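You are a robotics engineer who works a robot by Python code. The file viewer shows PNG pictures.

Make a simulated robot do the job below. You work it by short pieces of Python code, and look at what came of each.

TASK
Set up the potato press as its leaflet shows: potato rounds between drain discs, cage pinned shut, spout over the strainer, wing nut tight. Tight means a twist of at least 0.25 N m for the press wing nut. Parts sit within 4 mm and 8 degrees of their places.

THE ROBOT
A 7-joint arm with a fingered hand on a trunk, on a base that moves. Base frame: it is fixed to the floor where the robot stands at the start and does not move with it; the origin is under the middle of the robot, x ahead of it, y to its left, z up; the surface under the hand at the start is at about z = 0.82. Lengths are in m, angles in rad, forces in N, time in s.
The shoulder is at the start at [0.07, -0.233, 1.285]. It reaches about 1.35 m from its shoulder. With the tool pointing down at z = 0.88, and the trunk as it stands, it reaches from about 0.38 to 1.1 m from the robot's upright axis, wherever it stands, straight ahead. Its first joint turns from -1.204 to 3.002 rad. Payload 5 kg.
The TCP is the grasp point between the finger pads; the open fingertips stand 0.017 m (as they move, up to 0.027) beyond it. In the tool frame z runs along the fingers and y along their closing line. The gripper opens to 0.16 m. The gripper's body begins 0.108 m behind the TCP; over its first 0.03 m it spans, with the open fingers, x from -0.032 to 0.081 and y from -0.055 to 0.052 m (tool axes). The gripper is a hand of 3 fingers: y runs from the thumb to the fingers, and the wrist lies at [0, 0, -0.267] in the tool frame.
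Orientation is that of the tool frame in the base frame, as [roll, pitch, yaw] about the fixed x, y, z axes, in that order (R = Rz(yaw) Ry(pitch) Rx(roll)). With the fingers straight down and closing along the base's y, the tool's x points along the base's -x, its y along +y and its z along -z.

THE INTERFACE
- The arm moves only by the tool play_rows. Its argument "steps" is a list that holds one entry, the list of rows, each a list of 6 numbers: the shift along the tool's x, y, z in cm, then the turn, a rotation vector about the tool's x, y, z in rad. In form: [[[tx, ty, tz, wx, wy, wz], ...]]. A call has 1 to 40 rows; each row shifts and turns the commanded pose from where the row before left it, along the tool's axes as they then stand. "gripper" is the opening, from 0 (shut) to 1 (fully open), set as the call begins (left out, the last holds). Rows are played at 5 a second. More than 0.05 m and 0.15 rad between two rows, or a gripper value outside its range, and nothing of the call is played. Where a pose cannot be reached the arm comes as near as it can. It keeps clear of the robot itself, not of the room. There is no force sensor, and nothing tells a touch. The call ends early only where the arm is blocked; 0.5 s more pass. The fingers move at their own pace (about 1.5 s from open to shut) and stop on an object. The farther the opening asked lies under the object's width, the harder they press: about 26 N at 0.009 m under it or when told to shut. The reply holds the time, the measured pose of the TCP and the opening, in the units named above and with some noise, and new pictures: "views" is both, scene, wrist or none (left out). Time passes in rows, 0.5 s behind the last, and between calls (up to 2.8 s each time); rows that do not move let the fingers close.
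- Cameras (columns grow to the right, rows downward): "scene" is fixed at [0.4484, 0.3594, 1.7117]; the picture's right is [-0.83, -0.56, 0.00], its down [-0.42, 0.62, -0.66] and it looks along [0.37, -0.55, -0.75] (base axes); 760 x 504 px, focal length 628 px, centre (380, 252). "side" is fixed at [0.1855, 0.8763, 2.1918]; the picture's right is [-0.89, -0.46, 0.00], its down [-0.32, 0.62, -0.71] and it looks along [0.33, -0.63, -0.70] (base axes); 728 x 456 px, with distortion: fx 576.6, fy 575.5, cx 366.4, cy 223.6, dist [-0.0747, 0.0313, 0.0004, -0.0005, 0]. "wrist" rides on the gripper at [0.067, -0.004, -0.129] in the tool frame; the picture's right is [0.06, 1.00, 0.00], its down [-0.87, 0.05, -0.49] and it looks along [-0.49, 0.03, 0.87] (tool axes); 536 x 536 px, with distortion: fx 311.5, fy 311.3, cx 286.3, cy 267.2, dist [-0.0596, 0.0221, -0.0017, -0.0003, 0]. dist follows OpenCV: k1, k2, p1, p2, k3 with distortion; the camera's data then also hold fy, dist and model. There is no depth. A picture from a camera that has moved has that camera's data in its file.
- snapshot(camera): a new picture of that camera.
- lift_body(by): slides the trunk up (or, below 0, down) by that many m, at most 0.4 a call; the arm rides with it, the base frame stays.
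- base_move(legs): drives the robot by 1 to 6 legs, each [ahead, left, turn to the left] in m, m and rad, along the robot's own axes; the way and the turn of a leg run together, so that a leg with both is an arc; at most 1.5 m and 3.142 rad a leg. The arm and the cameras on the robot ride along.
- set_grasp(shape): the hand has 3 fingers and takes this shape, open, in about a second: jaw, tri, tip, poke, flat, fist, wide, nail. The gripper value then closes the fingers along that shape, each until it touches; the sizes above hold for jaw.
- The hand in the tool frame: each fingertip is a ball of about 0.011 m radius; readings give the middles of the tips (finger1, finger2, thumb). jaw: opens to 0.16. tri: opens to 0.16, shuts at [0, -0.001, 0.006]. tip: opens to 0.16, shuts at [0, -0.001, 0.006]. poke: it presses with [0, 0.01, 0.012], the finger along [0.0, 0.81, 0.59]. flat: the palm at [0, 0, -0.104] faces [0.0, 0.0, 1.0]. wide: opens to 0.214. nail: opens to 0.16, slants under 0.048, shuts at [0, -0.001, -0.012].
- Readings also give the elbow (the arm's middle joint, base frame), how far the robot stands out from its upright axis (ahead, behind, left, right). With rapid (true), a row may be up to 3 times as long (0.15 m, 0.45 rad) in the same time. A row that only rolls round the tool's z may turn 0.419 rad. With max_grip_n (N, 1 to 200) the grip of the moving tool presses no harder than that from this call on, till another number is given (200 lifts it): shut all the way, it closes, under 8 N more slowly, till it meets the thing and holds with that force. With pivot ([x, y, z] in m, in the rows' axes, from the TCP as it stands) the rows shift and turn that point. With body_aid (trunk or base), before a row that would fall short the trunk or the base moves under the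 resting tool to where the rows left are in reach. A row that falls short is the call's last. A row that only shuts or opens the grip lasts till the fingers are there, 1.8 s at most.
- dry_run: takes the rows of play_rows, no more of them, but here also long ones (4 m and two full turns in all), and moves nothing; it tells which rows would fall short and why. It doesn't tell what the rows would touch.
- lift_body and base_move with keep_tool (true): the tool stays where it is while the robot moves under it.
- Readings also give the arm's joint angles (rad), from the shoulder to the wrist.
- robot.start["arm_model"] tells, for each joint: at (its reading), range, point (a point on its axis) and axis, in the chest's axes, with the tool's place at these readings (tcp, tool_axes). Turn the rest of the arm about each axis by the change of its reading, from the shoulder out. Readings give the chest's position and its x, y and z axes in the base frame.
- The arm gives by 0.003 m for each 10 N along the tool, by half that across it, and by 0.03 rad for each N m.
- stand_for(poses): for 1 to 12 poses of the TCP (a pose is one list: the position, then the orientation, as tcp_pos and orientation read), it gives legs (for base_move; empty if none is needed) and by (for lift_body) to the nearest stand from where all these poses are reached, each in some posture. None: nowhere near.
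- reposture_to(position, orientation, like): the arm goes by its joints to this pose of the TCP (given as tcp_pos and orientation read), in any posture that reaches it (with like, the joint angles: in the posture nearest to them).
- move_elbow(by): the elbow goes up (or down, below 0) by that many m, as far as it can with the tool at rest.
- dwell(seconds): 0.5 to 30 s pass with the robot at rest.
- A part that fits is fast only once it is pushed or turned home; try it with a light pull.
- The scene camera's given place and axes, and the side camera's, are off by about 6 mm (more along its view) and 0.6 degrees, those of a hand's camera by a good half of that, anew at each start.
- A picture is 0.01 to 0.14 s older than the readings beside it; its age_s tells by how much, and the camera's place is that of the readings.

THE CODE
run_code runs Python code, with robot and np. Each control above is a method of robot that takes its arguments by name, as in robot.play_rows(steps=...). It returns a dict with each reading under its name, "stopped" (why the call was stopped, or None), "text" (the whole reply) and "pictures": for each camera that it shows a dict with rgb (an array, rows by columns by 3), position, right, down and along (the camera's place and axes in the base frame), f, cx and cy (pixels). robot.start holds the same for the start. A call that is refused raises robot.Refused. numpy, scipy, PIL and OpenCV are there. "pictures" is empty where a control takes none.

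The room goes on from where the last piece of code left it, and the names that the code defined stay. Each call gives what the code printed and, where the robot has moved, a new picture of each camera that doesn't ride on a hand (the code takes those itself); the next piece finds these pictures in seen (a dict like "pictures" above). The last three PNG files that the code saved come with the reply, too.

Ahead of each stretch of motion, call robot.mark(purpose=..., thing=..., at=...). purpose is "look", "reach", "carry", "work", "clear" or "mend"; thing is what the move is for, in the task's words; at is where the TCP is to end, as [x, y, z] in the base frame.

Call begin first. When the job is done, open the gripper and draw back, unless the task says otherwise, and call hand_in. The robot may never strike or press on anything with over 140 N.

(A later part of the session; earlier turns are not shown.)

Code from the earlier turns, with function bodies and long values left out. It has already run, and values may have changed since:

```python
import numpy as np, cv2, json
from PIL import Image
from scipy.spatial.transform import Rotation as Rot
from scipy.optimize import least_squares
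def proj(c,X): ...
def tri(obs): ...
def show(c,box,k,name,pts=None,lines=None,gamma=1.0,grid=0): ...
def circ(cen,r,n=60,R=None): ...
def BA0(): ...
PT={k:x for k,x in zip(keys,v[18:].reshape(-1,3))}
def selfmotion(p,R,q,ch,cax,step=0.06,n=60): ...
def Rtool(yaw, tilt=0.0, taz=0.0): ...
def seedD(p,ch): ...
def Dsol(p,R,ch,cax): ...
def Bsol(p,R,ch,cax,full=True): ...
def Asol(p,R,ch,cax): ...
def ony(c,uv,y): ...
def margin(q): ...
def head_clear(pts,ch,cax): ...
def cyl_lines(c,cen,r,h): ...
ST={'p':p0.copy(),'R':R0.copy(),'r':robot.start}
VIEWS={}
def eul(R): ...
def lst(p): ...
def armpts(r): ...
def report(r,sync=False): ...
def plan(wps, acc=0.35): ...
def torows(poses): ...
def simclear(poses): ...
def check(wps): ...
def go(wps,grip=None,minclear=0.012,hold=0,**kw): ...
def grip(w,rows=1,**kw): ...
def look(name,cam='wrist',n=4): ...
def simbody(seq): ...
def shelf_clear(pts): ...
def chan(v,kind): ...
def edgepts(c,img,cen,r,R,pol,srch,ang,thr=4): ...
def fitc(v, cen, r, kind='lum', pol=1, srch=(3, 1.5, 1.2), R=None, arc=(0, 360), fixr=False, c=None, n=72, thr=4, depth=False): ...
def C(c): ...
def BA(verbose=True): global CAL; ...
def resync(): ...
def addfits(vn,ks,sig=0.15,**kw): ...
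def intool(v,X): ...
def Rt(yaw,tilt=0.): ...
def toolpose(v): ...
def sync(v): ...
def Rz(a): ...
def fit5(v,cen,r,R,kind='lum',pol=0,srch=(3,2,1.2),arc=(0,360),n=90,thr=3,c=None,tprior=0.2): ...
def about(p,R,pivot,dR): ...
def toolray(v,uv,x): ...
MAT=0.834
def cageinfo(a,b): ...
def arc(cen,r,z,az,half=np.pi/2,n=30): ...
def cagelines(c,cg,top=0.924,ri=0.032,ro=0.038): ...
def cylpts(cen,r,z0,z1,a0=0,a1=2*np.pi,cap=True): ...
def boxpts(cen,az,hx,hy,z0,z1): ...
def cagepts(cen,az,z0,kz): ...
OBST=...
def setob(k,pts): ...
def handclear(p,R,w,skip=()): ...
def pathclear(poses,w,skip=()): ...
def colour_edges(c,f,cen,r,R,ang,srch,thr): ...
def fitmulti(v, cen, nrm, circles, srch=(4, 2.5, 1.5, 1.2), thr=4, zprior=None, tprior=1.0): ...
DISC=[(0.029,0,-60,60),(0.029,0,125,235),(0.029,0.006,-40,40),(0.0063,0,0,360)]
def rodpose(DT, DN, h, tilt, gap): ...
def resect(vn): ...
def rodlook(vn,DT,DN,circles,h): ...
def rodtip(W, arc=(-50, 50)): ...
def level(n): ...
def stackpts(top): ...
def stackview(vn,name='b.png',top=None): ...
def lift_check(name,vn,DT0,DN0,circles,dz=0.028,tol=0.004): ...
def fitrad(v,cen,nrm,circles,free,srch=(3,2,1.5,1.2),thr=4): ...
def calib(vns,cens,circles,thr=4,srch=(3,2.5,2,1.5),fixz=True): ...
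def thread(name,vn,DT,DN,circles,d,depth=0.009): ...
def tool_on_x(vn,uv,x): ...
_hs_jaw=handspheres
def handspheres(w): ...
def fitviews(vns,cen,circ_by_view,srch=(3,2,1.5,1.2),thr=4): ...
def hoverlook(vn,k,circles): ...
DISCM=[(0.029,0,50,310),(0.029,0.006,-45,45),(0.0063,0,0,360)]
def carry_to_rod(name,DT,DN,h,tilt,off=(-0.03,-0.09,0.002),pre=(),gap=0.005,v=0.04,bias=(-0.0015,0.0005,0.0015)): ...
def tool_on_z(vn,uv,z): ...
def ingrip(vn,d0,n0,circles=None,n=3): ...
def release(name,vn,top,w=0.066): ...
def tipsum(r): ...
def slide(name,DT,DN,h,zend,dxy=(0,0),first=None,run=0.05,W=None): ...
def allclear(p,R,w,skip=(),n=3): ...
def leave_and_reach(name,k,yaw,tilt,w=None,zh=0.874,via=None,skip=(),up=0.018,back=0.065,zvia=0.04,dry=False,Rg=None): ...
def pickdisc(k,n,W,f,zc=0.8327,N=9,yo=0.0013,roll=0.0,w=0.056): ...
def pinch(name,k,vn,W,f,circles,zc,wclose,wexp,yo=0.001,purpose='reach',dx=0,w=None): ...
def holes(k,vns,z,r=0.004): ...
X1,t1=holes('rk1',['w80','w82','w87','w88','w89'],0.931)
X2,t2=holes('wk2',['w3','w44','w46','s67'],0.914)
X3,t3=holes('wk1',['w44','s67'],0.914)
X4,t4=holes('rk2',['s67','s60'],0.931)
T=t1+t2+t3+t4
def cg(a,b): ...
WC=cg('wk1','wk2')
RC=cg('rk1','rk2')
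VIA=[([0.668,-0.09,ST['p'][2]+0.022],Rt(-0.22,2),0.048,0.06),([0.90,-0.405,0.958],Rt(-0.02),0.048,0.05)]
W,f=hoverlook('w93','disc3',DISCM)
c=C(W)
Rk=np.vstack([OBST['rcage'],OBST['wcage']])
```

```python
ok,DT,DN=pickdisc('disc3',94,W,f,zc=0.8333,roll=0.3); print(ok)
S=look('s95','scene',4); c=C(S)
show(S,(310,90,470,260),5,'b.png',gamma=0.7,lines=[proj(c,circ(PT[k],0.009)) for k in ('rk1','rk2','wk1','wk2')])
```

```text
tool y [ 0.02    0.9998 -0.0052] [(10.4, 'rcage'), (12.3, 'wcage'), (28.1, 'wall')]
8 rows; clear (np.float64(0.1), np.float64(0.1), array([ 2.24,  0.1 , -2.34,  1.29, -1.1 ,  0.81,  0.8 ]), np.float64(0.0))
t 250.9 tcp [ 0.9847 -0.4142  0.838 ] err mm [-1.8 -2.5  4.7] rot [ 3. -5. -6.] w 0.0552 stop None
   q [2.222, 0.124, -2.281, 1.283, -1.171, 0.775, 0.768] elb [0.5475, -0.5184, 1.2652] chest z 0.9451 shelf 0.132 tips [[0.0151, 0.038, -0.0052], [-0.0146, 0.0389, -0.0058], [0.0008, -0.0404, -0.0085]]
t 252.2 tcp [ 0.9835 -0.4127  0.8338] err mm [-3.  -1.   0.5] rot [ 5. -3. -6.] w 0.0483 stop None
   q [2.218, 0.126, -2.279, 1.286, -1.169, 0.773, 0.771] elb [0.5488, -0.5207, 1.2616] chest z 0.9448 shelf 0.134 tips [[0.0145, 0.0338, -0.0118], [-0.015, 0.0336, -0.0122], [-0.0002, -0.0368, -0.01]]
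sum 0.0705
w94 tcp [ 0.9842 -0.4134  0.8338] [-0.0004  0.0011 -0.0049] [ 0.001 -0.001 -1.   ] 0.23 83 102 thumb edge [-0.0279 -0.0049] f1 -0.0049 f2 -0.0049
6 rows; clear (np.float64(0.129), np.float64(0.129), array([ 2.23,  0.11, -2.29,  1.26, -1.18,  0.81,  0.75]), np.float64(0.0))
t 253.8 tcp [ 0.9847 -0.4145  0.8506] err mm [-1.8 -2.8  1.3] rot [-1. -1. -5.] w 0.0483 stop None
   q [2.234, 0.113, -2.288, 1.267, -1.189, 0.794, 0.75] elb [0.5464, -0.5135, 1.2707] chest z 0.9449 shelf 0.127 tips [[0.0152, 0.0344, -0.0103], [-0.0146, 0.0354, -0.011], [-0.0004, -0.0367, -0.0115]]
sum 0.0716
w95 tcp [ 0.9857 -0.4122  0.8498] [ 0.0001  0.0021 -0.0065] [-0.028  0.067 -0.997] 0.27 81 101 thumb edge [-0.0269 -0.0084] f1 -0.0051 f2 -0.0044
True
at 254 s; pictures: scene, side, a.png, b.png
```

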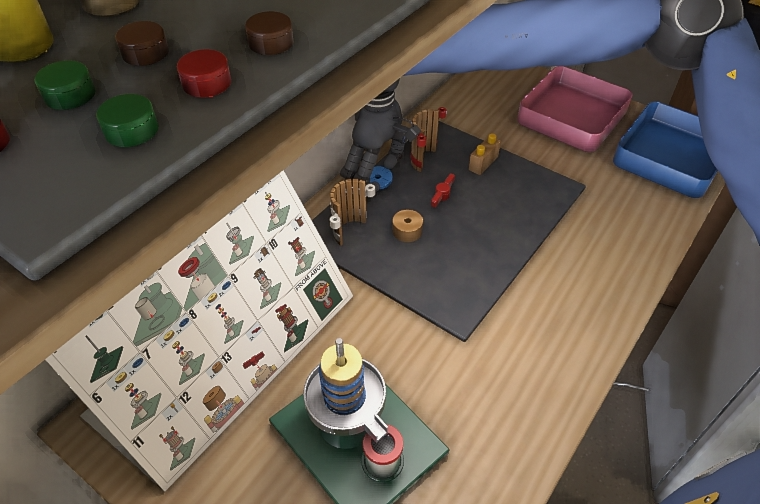

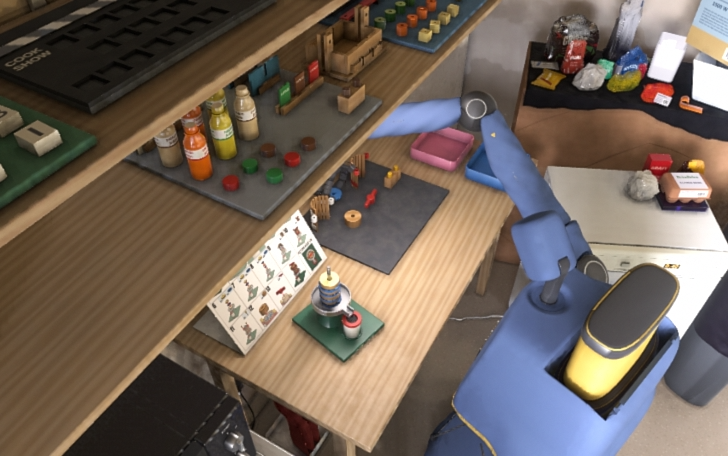

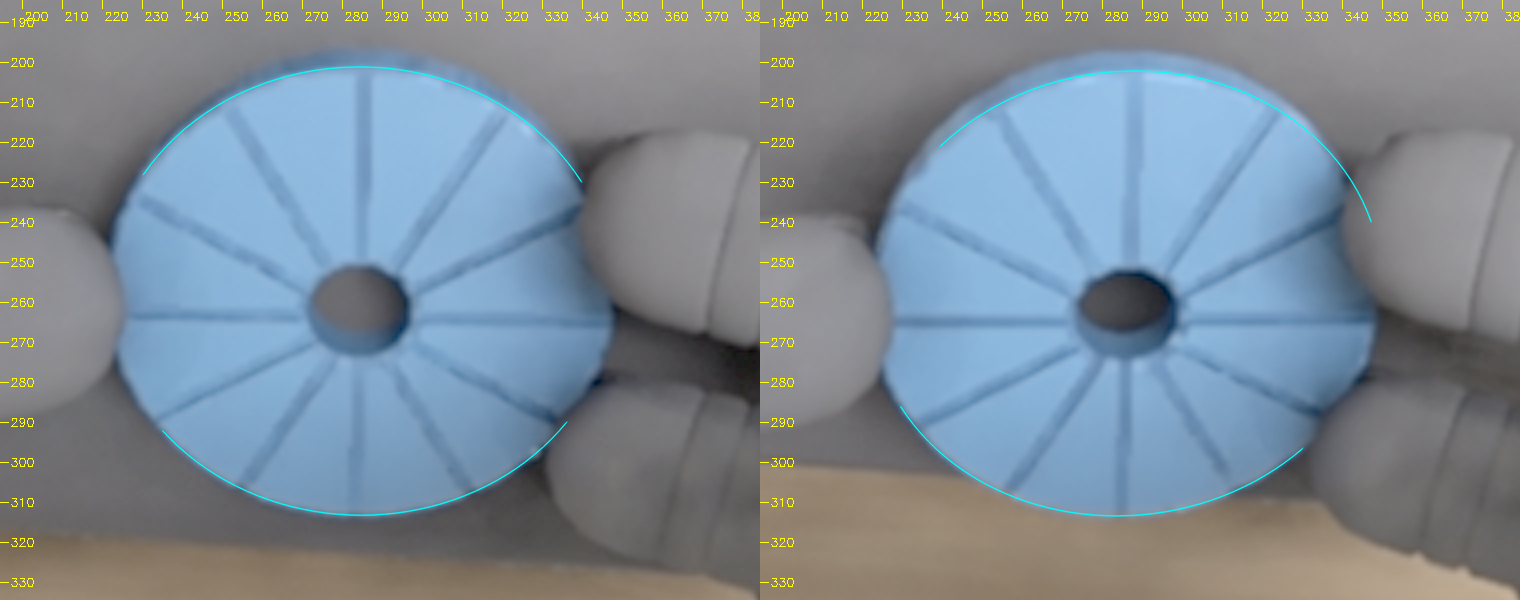

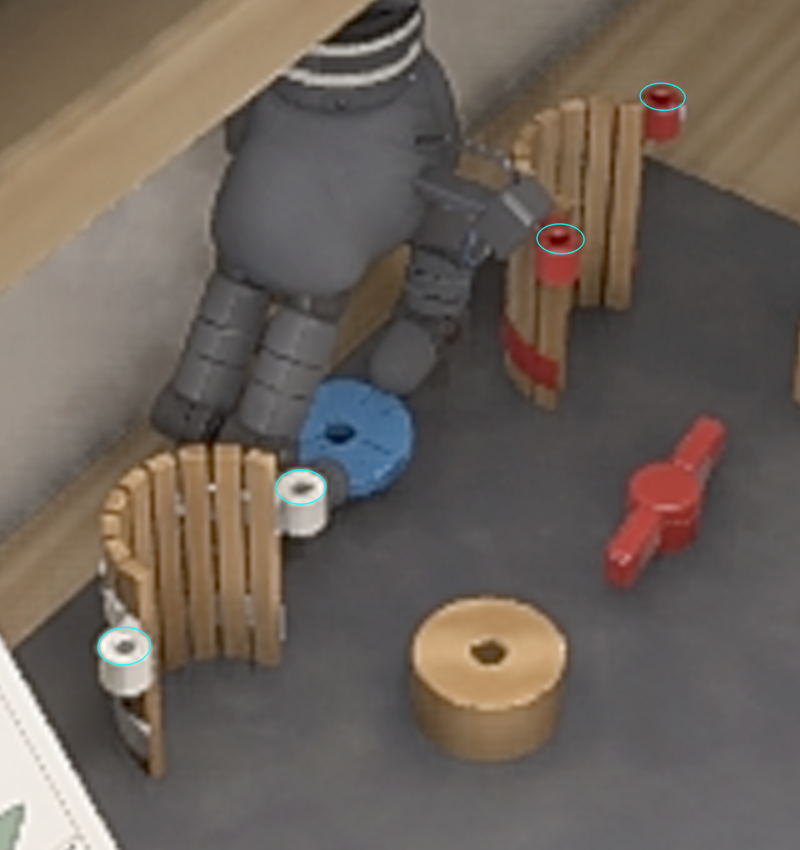

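```python
D2,N2,f,im=ingrip('w96',[DT],[DN]); assert np.linalg.norm(D2-DT)<0.001
setob('disc3',None); sync(VIEWS['w96']); DT=DT+[-0.0003,-0.0005,0.002]; DN=np.array([0,0.04,-1.]); DN/=np.linalg.norm(DN); p=ST['p'].copy()
pre=[(p+[0,0.001,0.098],ST['R'],0.016,0.025),([0.86,-0.385,0.955],Rt(-0.05,2),0.032,0.06)]
hov,R=rodpose(DT,DN,0.006,8,0.005); poses=plan(pre+[(hov+[-0.015,-0.075,0.002],R,0.035,0.05)])
cl=[allclear(a,b,0.047,n=1)[0] for a,b in poses[:16]]; print(cl); assert min(cl)[0]>5
carry_to_rod('drain disc',DT,DN,0.006,8,off=(-0.015,-0.075,0.002),pre=pre,v=0.035,bias=(-0.001,0.0,0.0005))
W,f,hb=rodlook('w97',DT,DN,DISC,0.006); tip=rodtip(W)
if tip is not None: print('d',((tip-hb)*1000).round(1))
```

```text
w96 tcp [ 0.9857 -0.4122  0.8498] [ 0.0002  0.0021 -0.0067] [-0.033  0.069 -0.997] 0.22 77 102 thumb edge [-0.0268 -0.0087] f1 -0.0053 f2 -0.0045
[(9.6, 'rcage'), (9.7, 'rcage'), (13.5, 'rcage'), (17.7, 'wcage'), (24.1, 'rcage'), (27.8, 'wcage'), (28.9, 'wcage'), (27.8, 'wcage'), (29.0, 'wcage'), (46.7, 'wcage'), (70.0, 'wcage'), (89.2, 'wcage'), (107.5, 'wcage'), (122.6, 'leaflet'), (130.8, 'leaflet'), (145.7, 'leaflet')]
hand (0.0096, 'rcage', 0)
27 rows; clear (np.float64(0.023), np.float64(0.014), array([ 2.57, -0.09, -1.66,  1.6 , -1.27,  0.83,  1.74]), np.float64(0.0))
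t 259.5 tcp [0.7301 0.0368 1.0573] err mm [-0.7  1.8 -0.9] rot [-2.  1. -1.] w 0.0482 stop None
   q [2.602, -0.091, -1.707, 1.613, -1.203, 0.864, 1.766] elb [0.4305, -0.3409, 1.4193] chest z 0.9449 shelf 0.035 tips [[0.0152, 0.0344, -0.0103], [-0.0146, 0.0354, -0.011], [-0.0004, -0.0367, -0.0115]]
tool [0.7321 0.0367 1.0576] [ 1.3  1.7 -0.6]
part [0.7327 0.0383 1.0622] [-0.12    0.0661  0.9906] 0.22 74 84 in tool [-0.0008  0.002  -0.0045] was [-0.0002  0.0016 -0.0045] 
underside - rod tip mm [0.9 1.7 5. ]
strainer off [1.7 1.  0. ] 55
tip off mm [0.3 1.6 0. ] 19 0.16
d [-0.6 -0.1 -5. ]
at 260 s; pictures: scene, side, a.png, b.png
```

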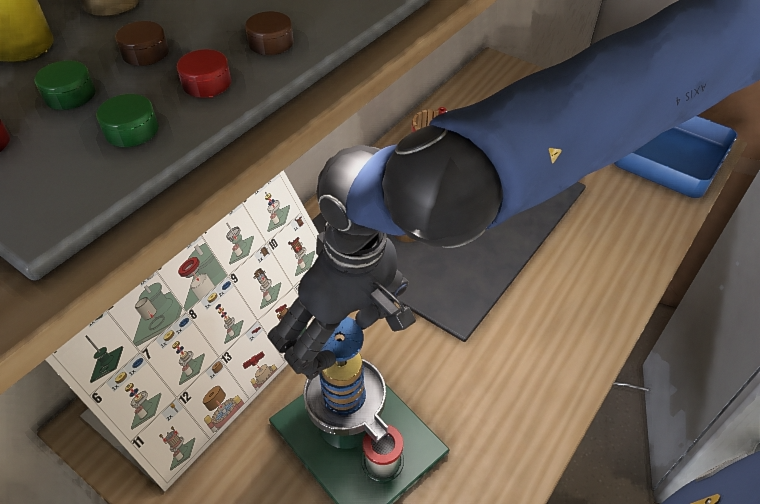

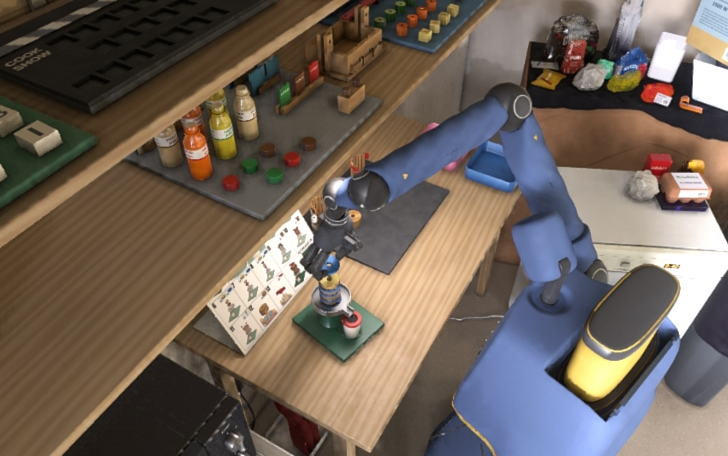

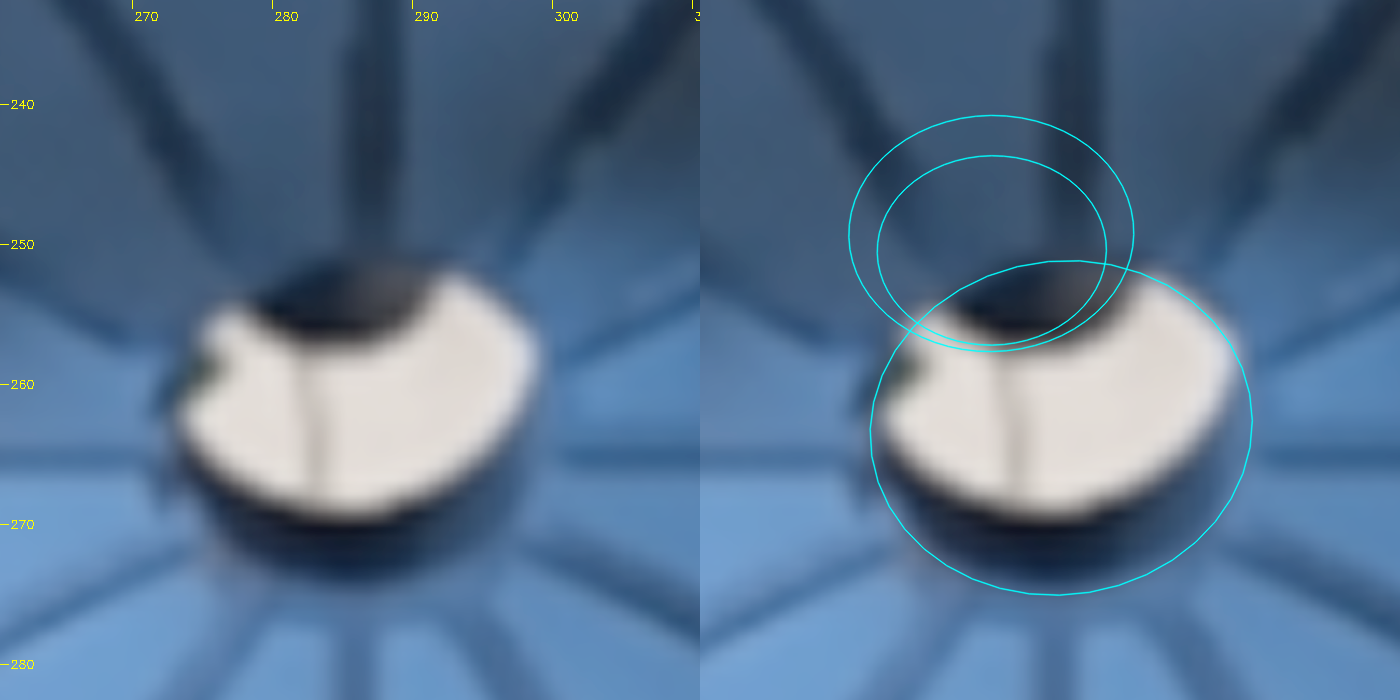

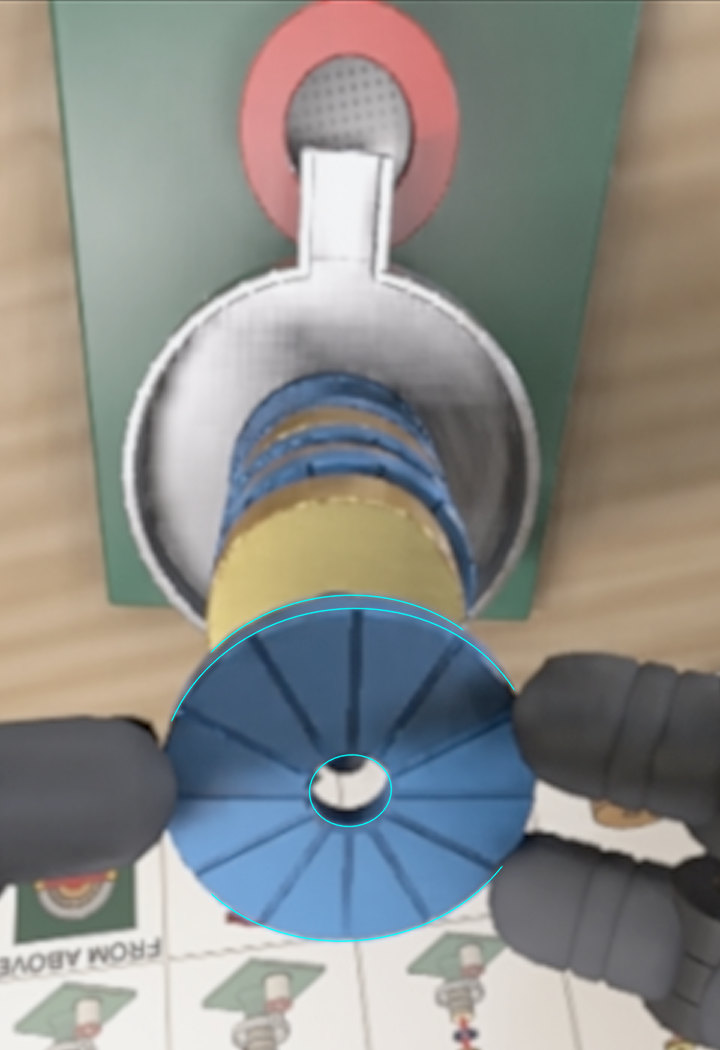

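```python
DT=np.array([-0.0005,0.002,-0.0052]); DN=toolpose(W)[1].T@f['nrm']
ok,W,f=thread('drain disc','w98',DT,DN,DISC,[-0.0002,-0.0001,-0.0055],depth=0.007); print(ok)
if ok:
    slide('drain disc',DT,DN,0.006,1.0055,dxy=(0.0,0.0),run=0.03,W=W)
    W=release('drain disc','w99',1.009,w=0.074)
```

```text
4 rows; clear (np.float64(0.035), np.float64(0.026), array([ 2.58, -0.08, -1.7 ,  1.64, -1.19,  0.84,  1.79]), np.float64(0.0))
t 260.6 tcp [0.7299 0.0351 1.0456] err mm [-0.7  0.2 -0.1] rot [-2. -1. -3.] w 0.0481 stop None
   q [2.585, -0.087, -1.7, 1.634, -1.196, 0.84, 1.785] elb [0.4378, -0.3445, 1.4157] chest z 0.945 shelf 0.041 tips [[0.0151, 0.0339, -0.0112], [-0.0142, 0.0334, -0.0117], [-0.0004, -0.0367, -0.0115]]
in tool [-0.0007  0.0017 -0.0052] [-0.0266  0.0764 -0.9967] 76 91 cmd err [-0.2  0.6  1.1] cen [0.7308 0.0369 1.0521]
True
6 rows; clear (np.float64(0.037), np.float64(0.028), array([ 2.48, -0.07, -1.7 ,  1.64, -1.16,  0.86,  1.81]), np.float64(0.0))
t 262.2 tcp [0.7298 0.035  1.0043] err mm [-0.5 -0.  -0.1] rot [-2. -2. -1.] w 0.0483 stop None
   q [2.484, -0.07, -1.698, 1.648, -1.157, 0.862, 1.817] elb [0.4768, -0.3699, 1.3848] chest z 0.9441 shelf 0.049 tips [[0.0151, 0.0339, -0.0112], [-0.0152, 0.0357, -0.0114], [-0.0004, -0.0367, -0.0115]]
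t 263.8 tcp [0.73   0.0346 1.0014] err mm [-0.3 -0.4 -3. ] rot [-2. -2. -3.] w 0.0738 stop None
   q [2.482, -0.072, -1.7, 1.649, -1.157, 0.862, 1.817] elb [0.4799, -0.3685, 1.3835] chest z 0.9439 shelf 0.051 tips [[0.0153, 0.047, 0.006], [-0.0153, 0.0472, 0.007], [-0.0001, -0.0488, 0.0053]]
at 264 s; pictures: scene, side, c.png, a.png
```

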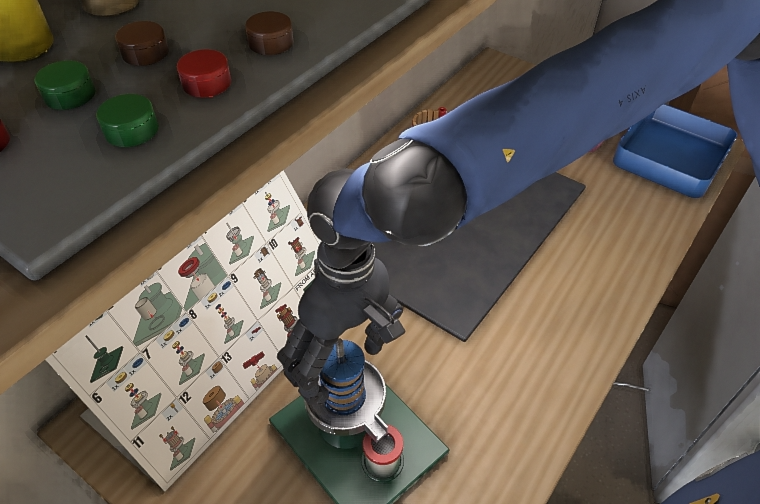

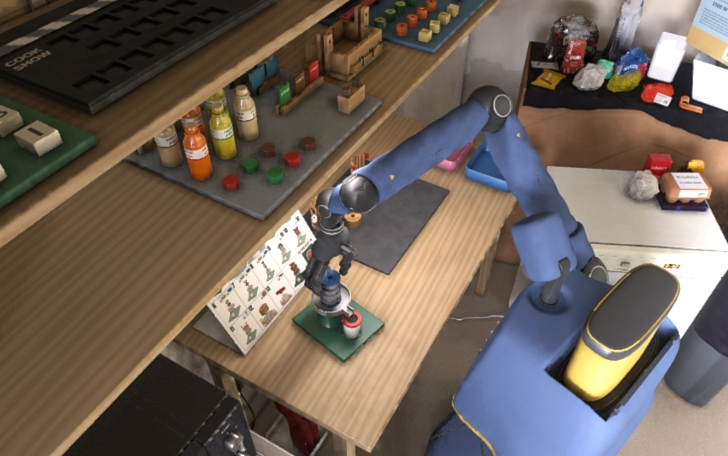

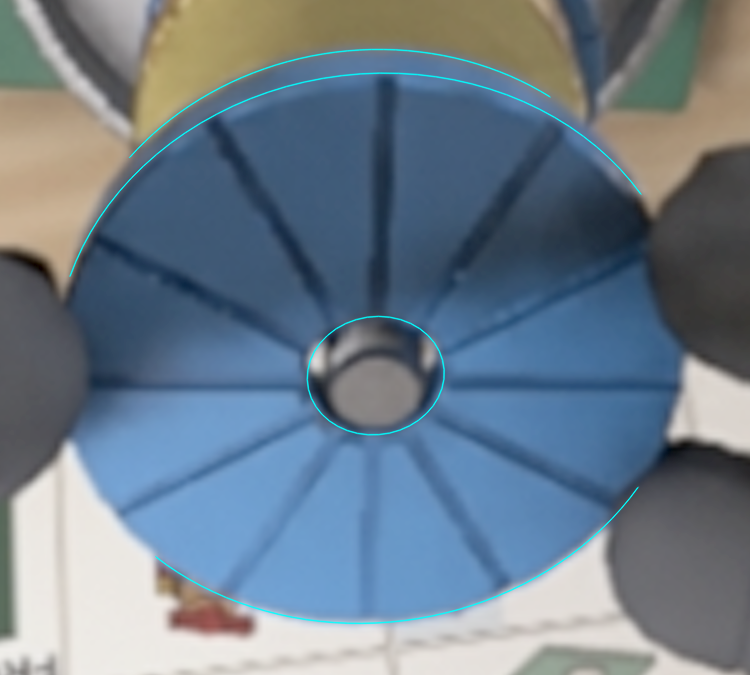

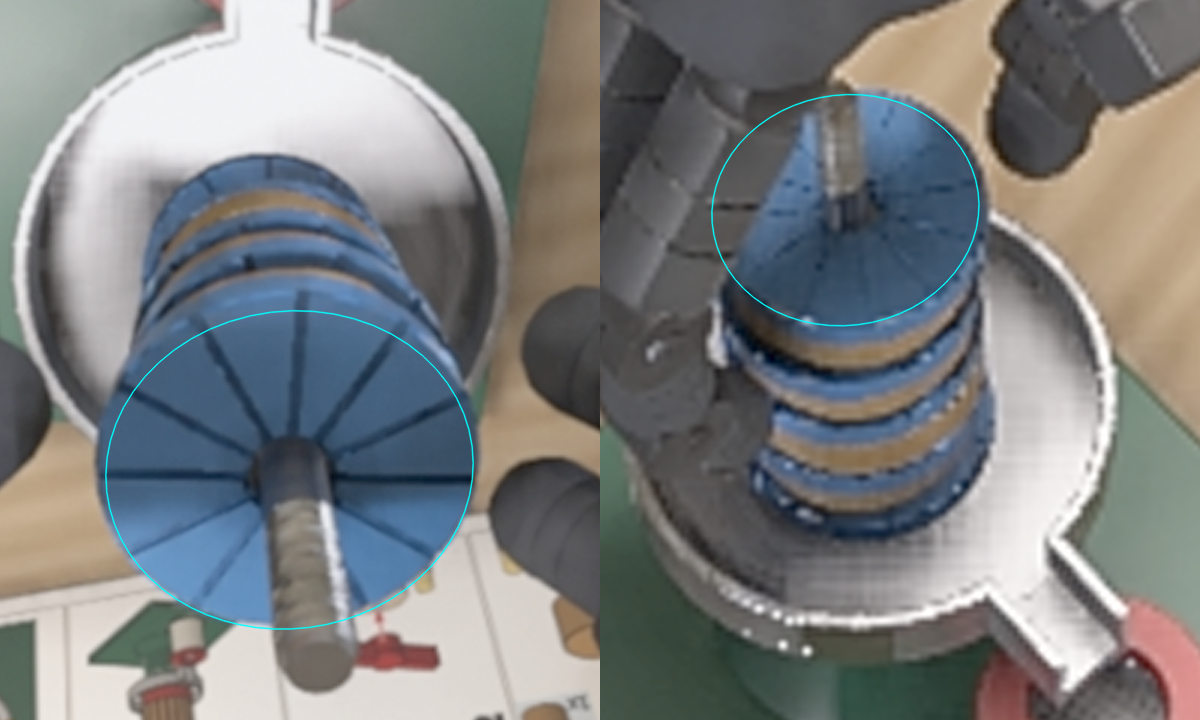

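```python
print(fitviews(['w99','s99'],[0.7315,0.036,1.009],[[(0.029,0,70,160),(0.029,0,200,290)],[(0.029,0,80,165),(0.029,0.006,-30,40)]]))
TOP=1.0095; setob('stack',stackpts(TOP))
_hs_nail=handspheres
def handspheres(w): return _hs_jaw(w) if w>0.078 else _hs_nail(w)
V=VIEWS['w47']; a=show(V,(160,240,330,400),6,None,gamma=0.9)[::-1,::-1]; Image.fromarray(np.ascontiguousarray(a)).save('a.png')
V=VIEWS['w54']; show(V,(0,100,536,536),2,'b.png',gamma=0.8)
print([k for k in VIEWS])
Rg=Rt(WC[1],0); g=np.r_[WC[0][:2],0.912]-Rg[:,1]*0.0035
for z in (0.912,0.93,0.95): print(allclear(np.r_[g[:2],z],Rg,0.128))
```

```text
(array([0.7307, 0.0363, 1.0092]), 0.24, 59)
['w1', 's1', 'd1', 'w2', 's0', 'd0', 'w0', 'w3', 'w4', 'w5', 'w6', 's6', 'w7', 's7', 'w8', 'w9', 's9', 'w10', 'w11', 'w12', 's12', 'w13', 'w14', 'w15', 'w16', 'w17', 's17', 'w18', 'w19', 's19', 'w20', 'w21', 's21', 'w22', 'w23', 'w24', 'w25', 's25', 'w26', 's26', 'w27', 's27', 'w28', 's28', 'w29', 'w30', 'w31', 's31', 'w32', 'w33', 'w34', 'w35', 'w36', 'w37', 's37', 'w38', 'w39', 'w40', 'w41', 'w42', 'w43', 's43', 'd43', 'w44', 'w45', 'w46', 'w47', 's47', 'd47', 'w48', 'w49', 'w50', 'w51', 's51', 'd51', 'w52', 's52', 'w53', 'w54', 'w55', 'w56', 'w57', 'w58', 'w59', 's59', 'w60', 's60', 'w61', 'w62', 'w63', 'w64', 'w65', 'w66', 's66', 'w67', 's67', 'w68', 'w69', 'w70', 'w71', 'w72', 'w73', 's73', 'w74', 'w75', 'w76', 'w77', 'w78', 'w79', 's79', 'w80', 'w81', 'w82', 'w83', 'w84', 'w85', 'w86', 's86', 'w87', 'w88', 'w89', 'w90', 'w91', 'w92', 's92', 'd92', 'w93', 'w94', 'w95', 's95', 'w96', 'w97', 'w98', 'w99', 's99']
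[(6.3, 'wcage'), (21.2, 'leaflet'), (53.7, 'block')]
[(8.9, 'wcage'), (21.8, 'leaflet'), (67.2, 'block')]
[(21.8, 'leaflet'), (22.5, 'wcage'), (75.3, 'wall')]
at 264 s; pictures: a.png, b.png
```

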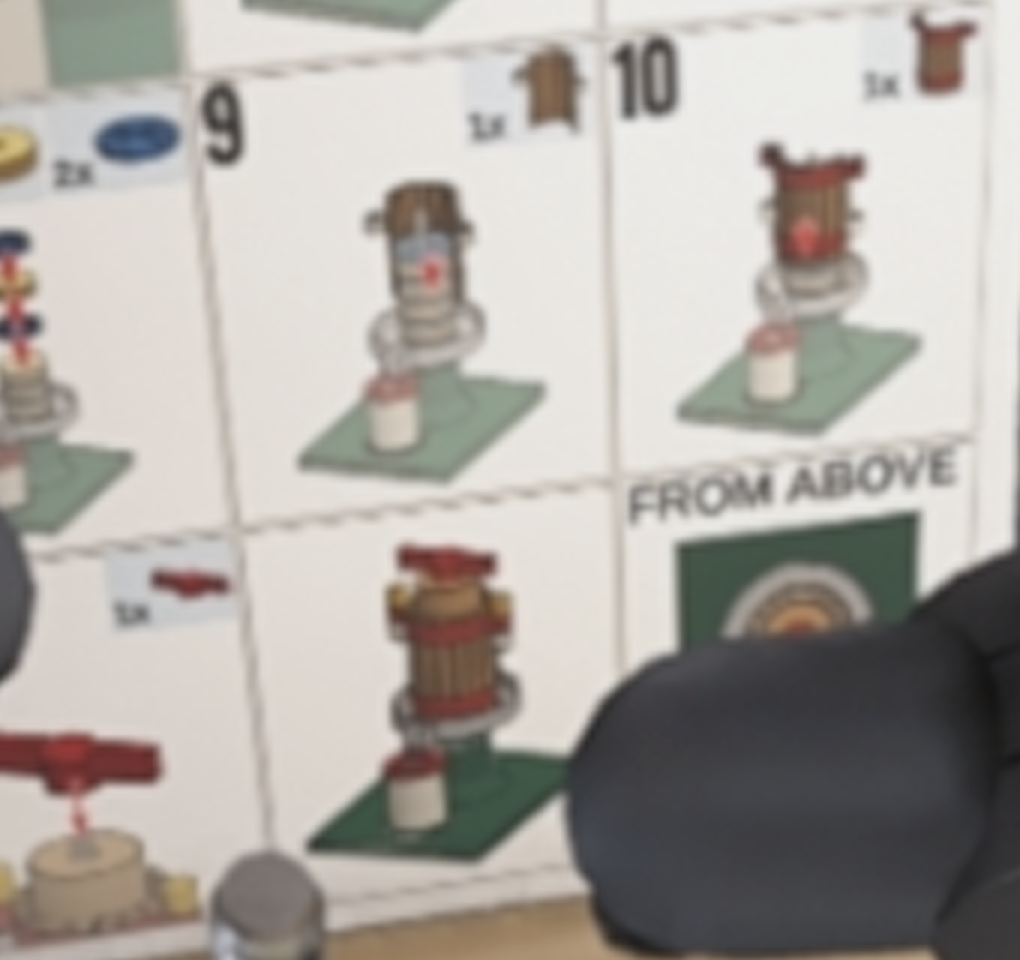

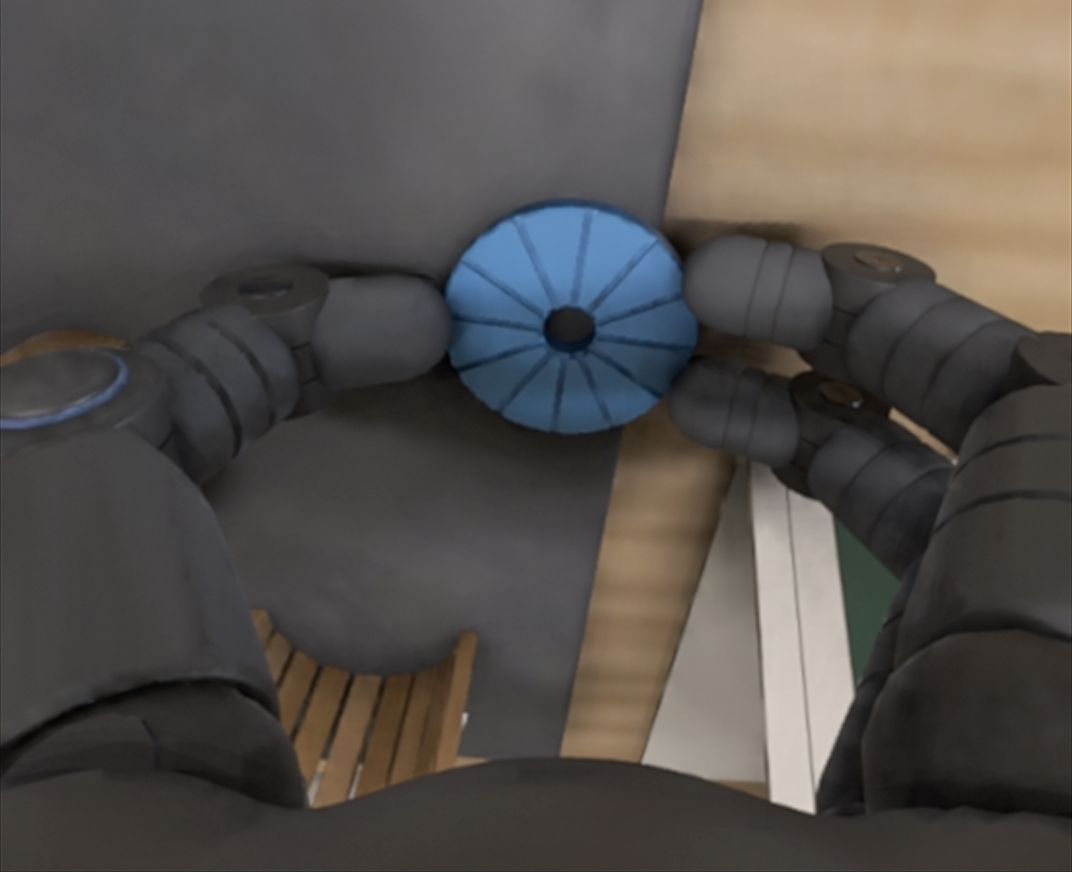

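```python
sync(VIEWS['w99']); PT['wc']=np.r_[WC[0][:2]-Rg[:2,1]*0.0025,0.914]
VIA=[([0.668,-0.10,ST['p'][2]+0.016],Rt(-0.22,3),0.048,0.06),([0.87,-0.28,0.965],Rt(WC[1]),0.048,0.05)]
leave_and_reach('cage half with the white knuckles','wc',WC[1],0,w=0.128,via=VIA,zh=0.945,zvia=0.017,up=0.016,back=0.07)
W=look('w100'); c=C(W); p,R=toolpose(W); print(p,ST['r']['fingertips'])
def cagemodel(cen,R,kz,top=0.102):
    # cen: middle of the foot, R: x toward the arc's back
    T=lambda P:np.array(P)@R.T+cen; a=np.radians(np.linspace(-88,88,40)); A=lambda r,z:T(np.c_[r*np.cos(a),r*np.sin(a),z+0*a]); b=np.radians(np.linspace(0,360,40))
    K=[T(np.c_[r*np.cos(b),s*0.05+r*np.sin(b),kz+0*b]) for s in (1,-1) for r in (0.009,0.0036)]
    return [A(0.033,0),A(0.033,top),A(0.039,top)]+K
show(W,(0,60,536,460),2.4,'a.png',gamma=0.8,lines=[proj(c,x) for x in cagemodel(np.r_[WC[0][:2],MAT],Rz(WC[1]),0.080)])
stackview('s100',top=1.0095);
```

```text
hand [(0.0337, 'stack'), (0.0338, 'stack'), (0.037, 'stack'), (0.0437, 'stack'), (0.0223, 'stack'), (-0.0014, 'stack')] (0.0102, 'stack')
[(0.0337, 'stack'), (0.0338, 'stack'), (0.037, 'stack'), (0.0437, 'stack'), (0.0223, 'stack'), (-0.0014, 'stack'), (0.0102, 'stack'), (0.0383, 'stack'), (0.0628, 'stack'), (0.0918, 'tray'), (9, None), (0.0842, 'leaflet'), (0.0589, 'leaflet'), (0.0415, 'leaflet'), (0.0274, 'wcage'), (0.022, 'leaflet'), (0.0217, 'leaflet'), (0.0194, 'wcage')]
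Traceback (most recent call last):
  File "code127", line 4, in <module>
    leave_and_reach('cage half with the white knuckles','wc',WC[1],0,w=0.128,via=VIA,zh=0.945,zvia=0.017,up=0.016,back=0.07)
    ~~~~~~~~~~~~~~~^^^^^^^^^^^^^^^^^^^^^^^^^^^^^^^^^^^^^^^^^^^^^^^^^^^^^^^^^^^^^^^^^^^^^^^^^^^^^^^^^^^^^^^^^^^^^^^^^^^^^^^^^
  File "code110", line 9, in leave_and_reach
    if min(x[0] for x in pc)<0.0015: print(pc); raise RuntimeError('hand too near')
                                                ^^^^^^^^^^^^^^^^^^^^^^^^^^^^^^^^^^^
RuntimeError: hand too near
at 264 s; pictures: none, as the robot has not moved
```

```python
VIA=[([0.655,-0.11,ST['p'][2]+0.012],Rt(-0.22,3),0.048,0.06),([0.87,-0.28,0.965],Rt(WC[1]),0.048,0.05)]
leave_and_reach('cage half with the white knuckles','wc',WC[1],0,w=0.128,via=VIA,zh=0.945,zvia=0.017,up=0.012,back=0.085)
W=look('w100'); c=C(W); p,R=toolpose(W); print(p,ST['r']['fingertips'])
def cagemodel(cen,R,kz,top=0.102):
    # cen: middle of the foot, R: x toward the arc's back
    T=lambda P:np.array(P)@R.T+cen; a=np.radians(np.linspace(-88,88,40)); A=lambda r,z:T(np.c_[r*np.cos(a),r*np.sin(a),z+0*a]); b=np.radians(np.linspace(0,360,40))
    K=[T(np.c_[r*np.cos(b),s*0.05+r*np.sin(b),kz+0*b]) for s in (1,-1) for r in (0.009,0.0036)]
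    return [A(0.033,0),A(0.033,top),A(0.039,top)]+K
show(W,(0,60,536,460),2.4,'a.png',gamma=0.8,lines=[proj(c,x) for x in cagemodel(np.r_[WC[0][:2],MAT],Rz(WC[1]),0.080)])
stackview('s100',top=1.0095);
```

```text
hand [(0.0336, 'stack'), (0.0336, 'stack'), (0.0377, 'stack'), (0.0495, 'stack'), (0.0442, 'stack'), (0.0179, 'stack')] (0.0107, 'stack')
19 rows; clear (np.float64(0.048), np.float64(0.035), array([ 2.37,  0.02, -2.2 ,  1.33, -1.2 ,  0.91,  0.93]), np.float64(0.0))
t 268.0 tcp [ 0.9461 -0.2796  0.9454] err mm [1.7 0.  0.4] rot [ 2. -1. -3.] w 0.1297 stop None
   q [2.375, 0.012, -2.206, 1.318, -1.21, 0.92, 0.918] elb [0.5187, -0.4409, 1.3356] chest z 0.9448 shelf 0.067 tips [[0.0149, 0.0751, 0.0075], [-0.0147, 0.0752, 0.0074], [0.0002, -0.0758, 0.0053]]
[ 0.9467 -0.2801  0.9464] [[0.0149, 0.0751, 0.0075], [-0.0147, 0.0752, 0.0074], [0.0002, -0.0758, 0.0053]]
at 268 s; pictures: scene, side, a.png, b.png
```

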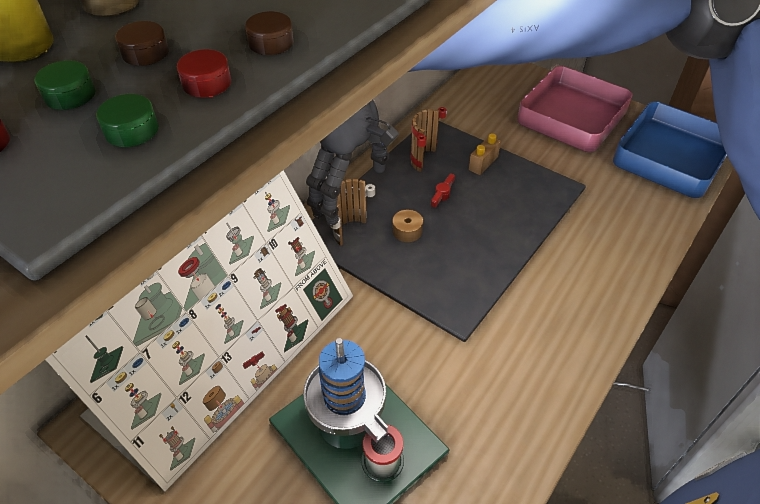

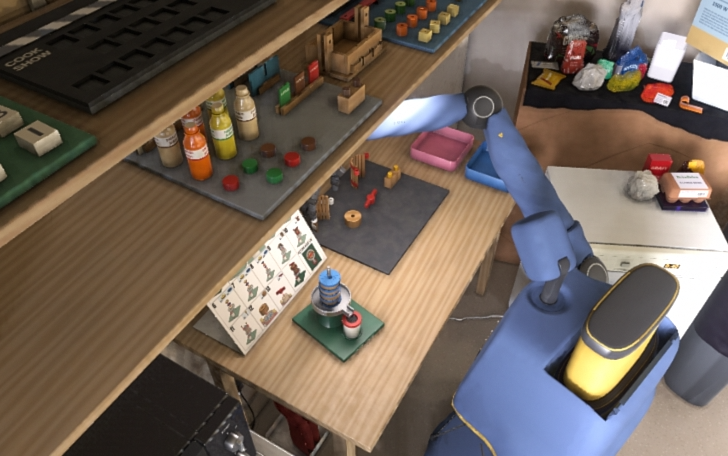

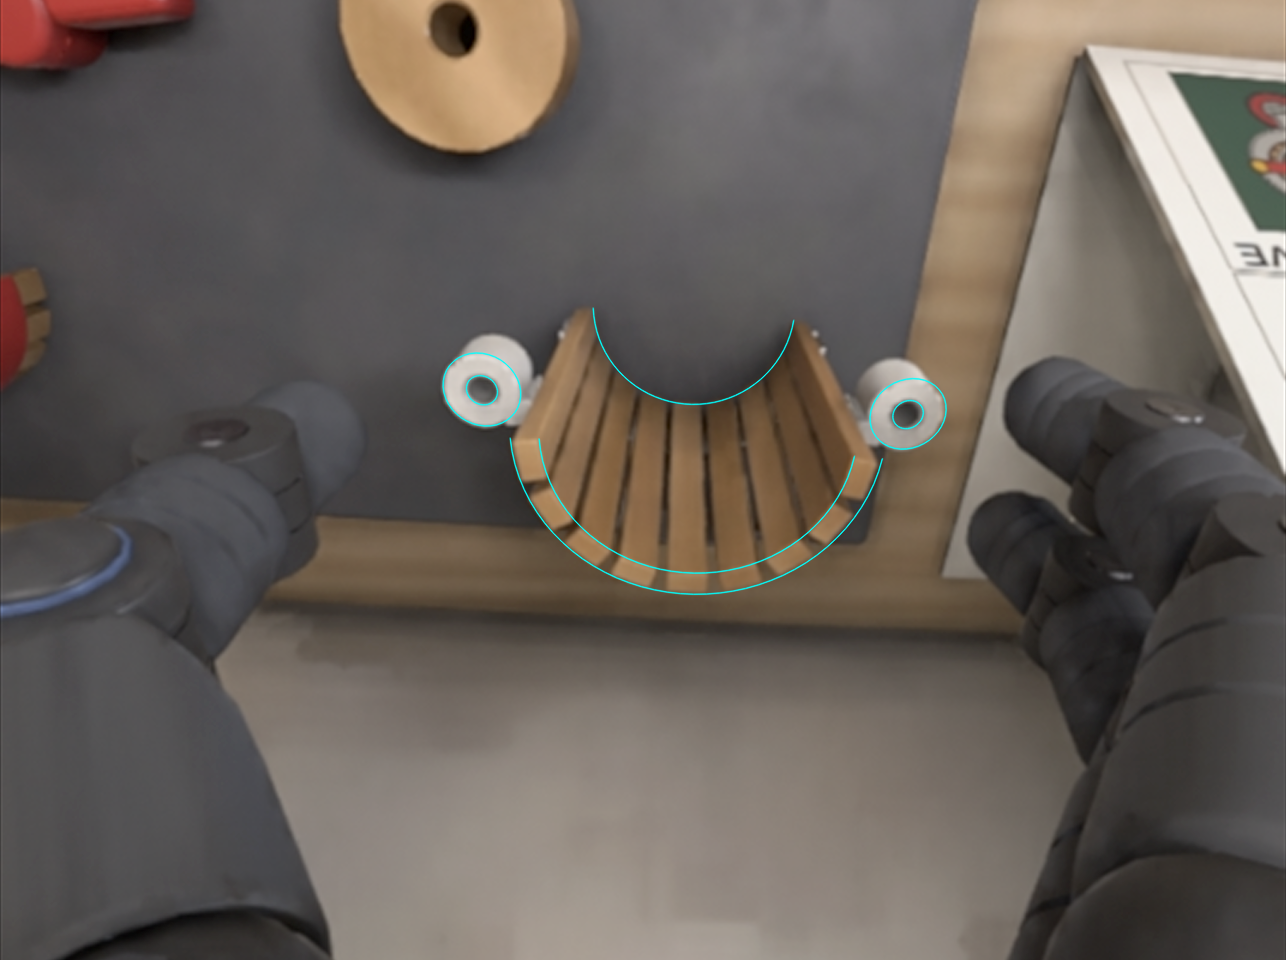

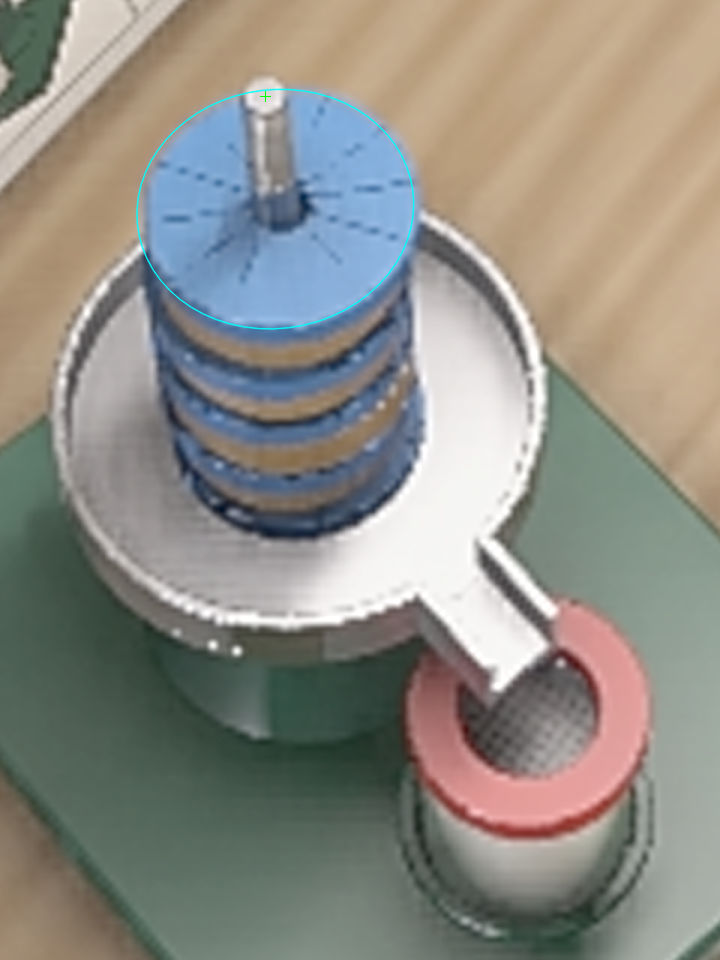

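```python
def fitrigid(v,cen,R,circles,srch=(4,2.5,1.5,1.2),thr=4,prior=(1e-3,1e-3,1e-3,0.02,0.02,1e-3),piv=(0,0,0.07),verbose=False):
    # circles: (centre in part frame, radius, a0, a1) about the part's z; rotation about piv; prior weights per mm and per 10 mrad
    c=C(v); f=v['f32']; cen=np.array(cen,float); R=np.array(R); piv=np.array(piv,float); c0=cen+R@piv; R0=R.copy(); pr=np.array(prior)
    for sr in srch:
        D=[]
        for o,r,a0,a1 in circles:
            ang=np.radians(np.arange(a0,a1,max(4,min(12,0.1/r)))); E,N,ok=colour_edges(c,f,cen+R@np.array(o),r,R,ang,sr if r>0.005 else min(sr,3),thr)
            D.append(((np.c_[r*np.cos(ang),r*np.sin(ang),0*ang]+o)[ok],E[ok],N[ok]))
        Pl,E,N=[np.vstack([d[i] for d in D]) for i in range(3)]
        def un(x):
            Rr=Rot.from_rotvec(x[3:]*0.01).as_matrix()@R; return cen+R@piv+x[:3]*1e-3-Rr@piv,Rr
        def res(x):
            ce,Rr=un(x); return np.r_[((proj(c,ce+Pl@Rr.T)-E)*N).sum(1),np.r_[(ce+Rr@piv-c0)*1e3,Rot.from_matrix(Rr@R0.T).as_rotvec()*100]*pr]
        s=least_squares(res,np.zeros(6),loss='cauchy',f_scale=0.4); cen,R=un(s.x)
    e=s.fun[:-6]
    if verbose:
        i=0
        for d,cc in zip(D,circles): print(cc,e[i:i+len(d[0])].round(1)); i+=len(d[0])
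    L=[proj(c,(np.c_[r*np.cos(a),r*np.sin(a),0*a]+o)@R.T+cen) for o,r,a0,a1 in circles for a in [np.radians(np.linspace(a0,a1,40))]]
    return dict(cen=cen,R=R,rms=round(float(np.median(np.abs(e))),2),n=int((np.abs(e)<0.7).sum()),tot=len(e),L=L)
WCG=[((0,0.05,0.08),0.009,-20,130),((0,-0.05,0.08),0.009,-130,20),((0,0.05,0.08),0.0033,0,360),((0,-0.05,0.08),0.0033,0,360),((0,0,0),0.0325,-70,70),((0,0,0.102),0.038,-85,85)]
f=fitrigid(W,np.r_[WC[0][:2],MAT],Rz(WC[1]),WCG,verbose=True,prior=(1e-3,1e-3,2,3,3,1e-3)); print(f['cen'],Rot.from_matrix(f['R']).as_rotvec(),f['rms'],f['n'],f['tot'])
show(W,(170,170,410,320),6,'a.png',gamma=0.8,lines=f['L'])
show(W,(170,170,410,320),6,'b.png',gamma=0.8)
```

```text
((0, 0.05, 0.08), 0.009, -20, 130) [-0.3 -0.2  0.1  0.  -0.1 -0.1 -0.3 -0.2 -0.2 -0.3  0.4  0.1 -0.   0.4]
((0, -0.05, 0.08), 0.009, -130, 20) [-0.  -0.1 -0.3 -0.3 -0.3 -0.2 -0.2 -0.2 -0.2 -0.2 -0.1 -0.2  0.2 -0. ]
((0, 0.05, 0.08), 0.0033, 0, 360) [ 0.2  0.  -0.2 -0.1 -0.1 -0.1 -0.   0.2  0.1  0.1  0.3  1.1  1.   0.8  0.6  0.5  0.6  0.5  0.3  0.5  0.5  0.3  0.1  0.1  0.1  0.1  0.1]
((0, -0.05, 0.08), 0.0033, 0, 360) [-0.1 -0.  -0.   0.2  0.2  0.3  1.2  1.1  1.1  1.   1.   0.9  0.8  0.1 -0.2 -0.3 -0.3 -0.2 -0.4 -0.4 -0.4 -0.4 -0.4]
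((0, 0, 0), 0.0325, -70, 70) [-0.   0.   0.1  0.3  0.9 -0.1  0.2  0.7  0.3  0.2  0.  -0.2  0.1 -0.4  0.  -0.2 -0.3 -0.3  0.1 -0.3  0.2  1.1  0.5 -0.1 -0.3  1.1  0.   0.3  0.5]
((0, 0, 0.102), 0.038, -85, 85) [ 0.7  0.6  0.7  0.8  1.   0.8  0.7  0.7  0.8  0.6  0.7  0.8  1.   0.7  0.8  0.8  0.7  0.7  0.9  0.8  0.8  0.8  1.1  0.9  1.   1.1  1.1  1.   0.9 -0.9]
[ 0.9453 -0.2765  0.8332] [ 0.0006 -0.0017 -0.0464] 0.31 100 137
at 268 s; pictures: a.png, b.png
```

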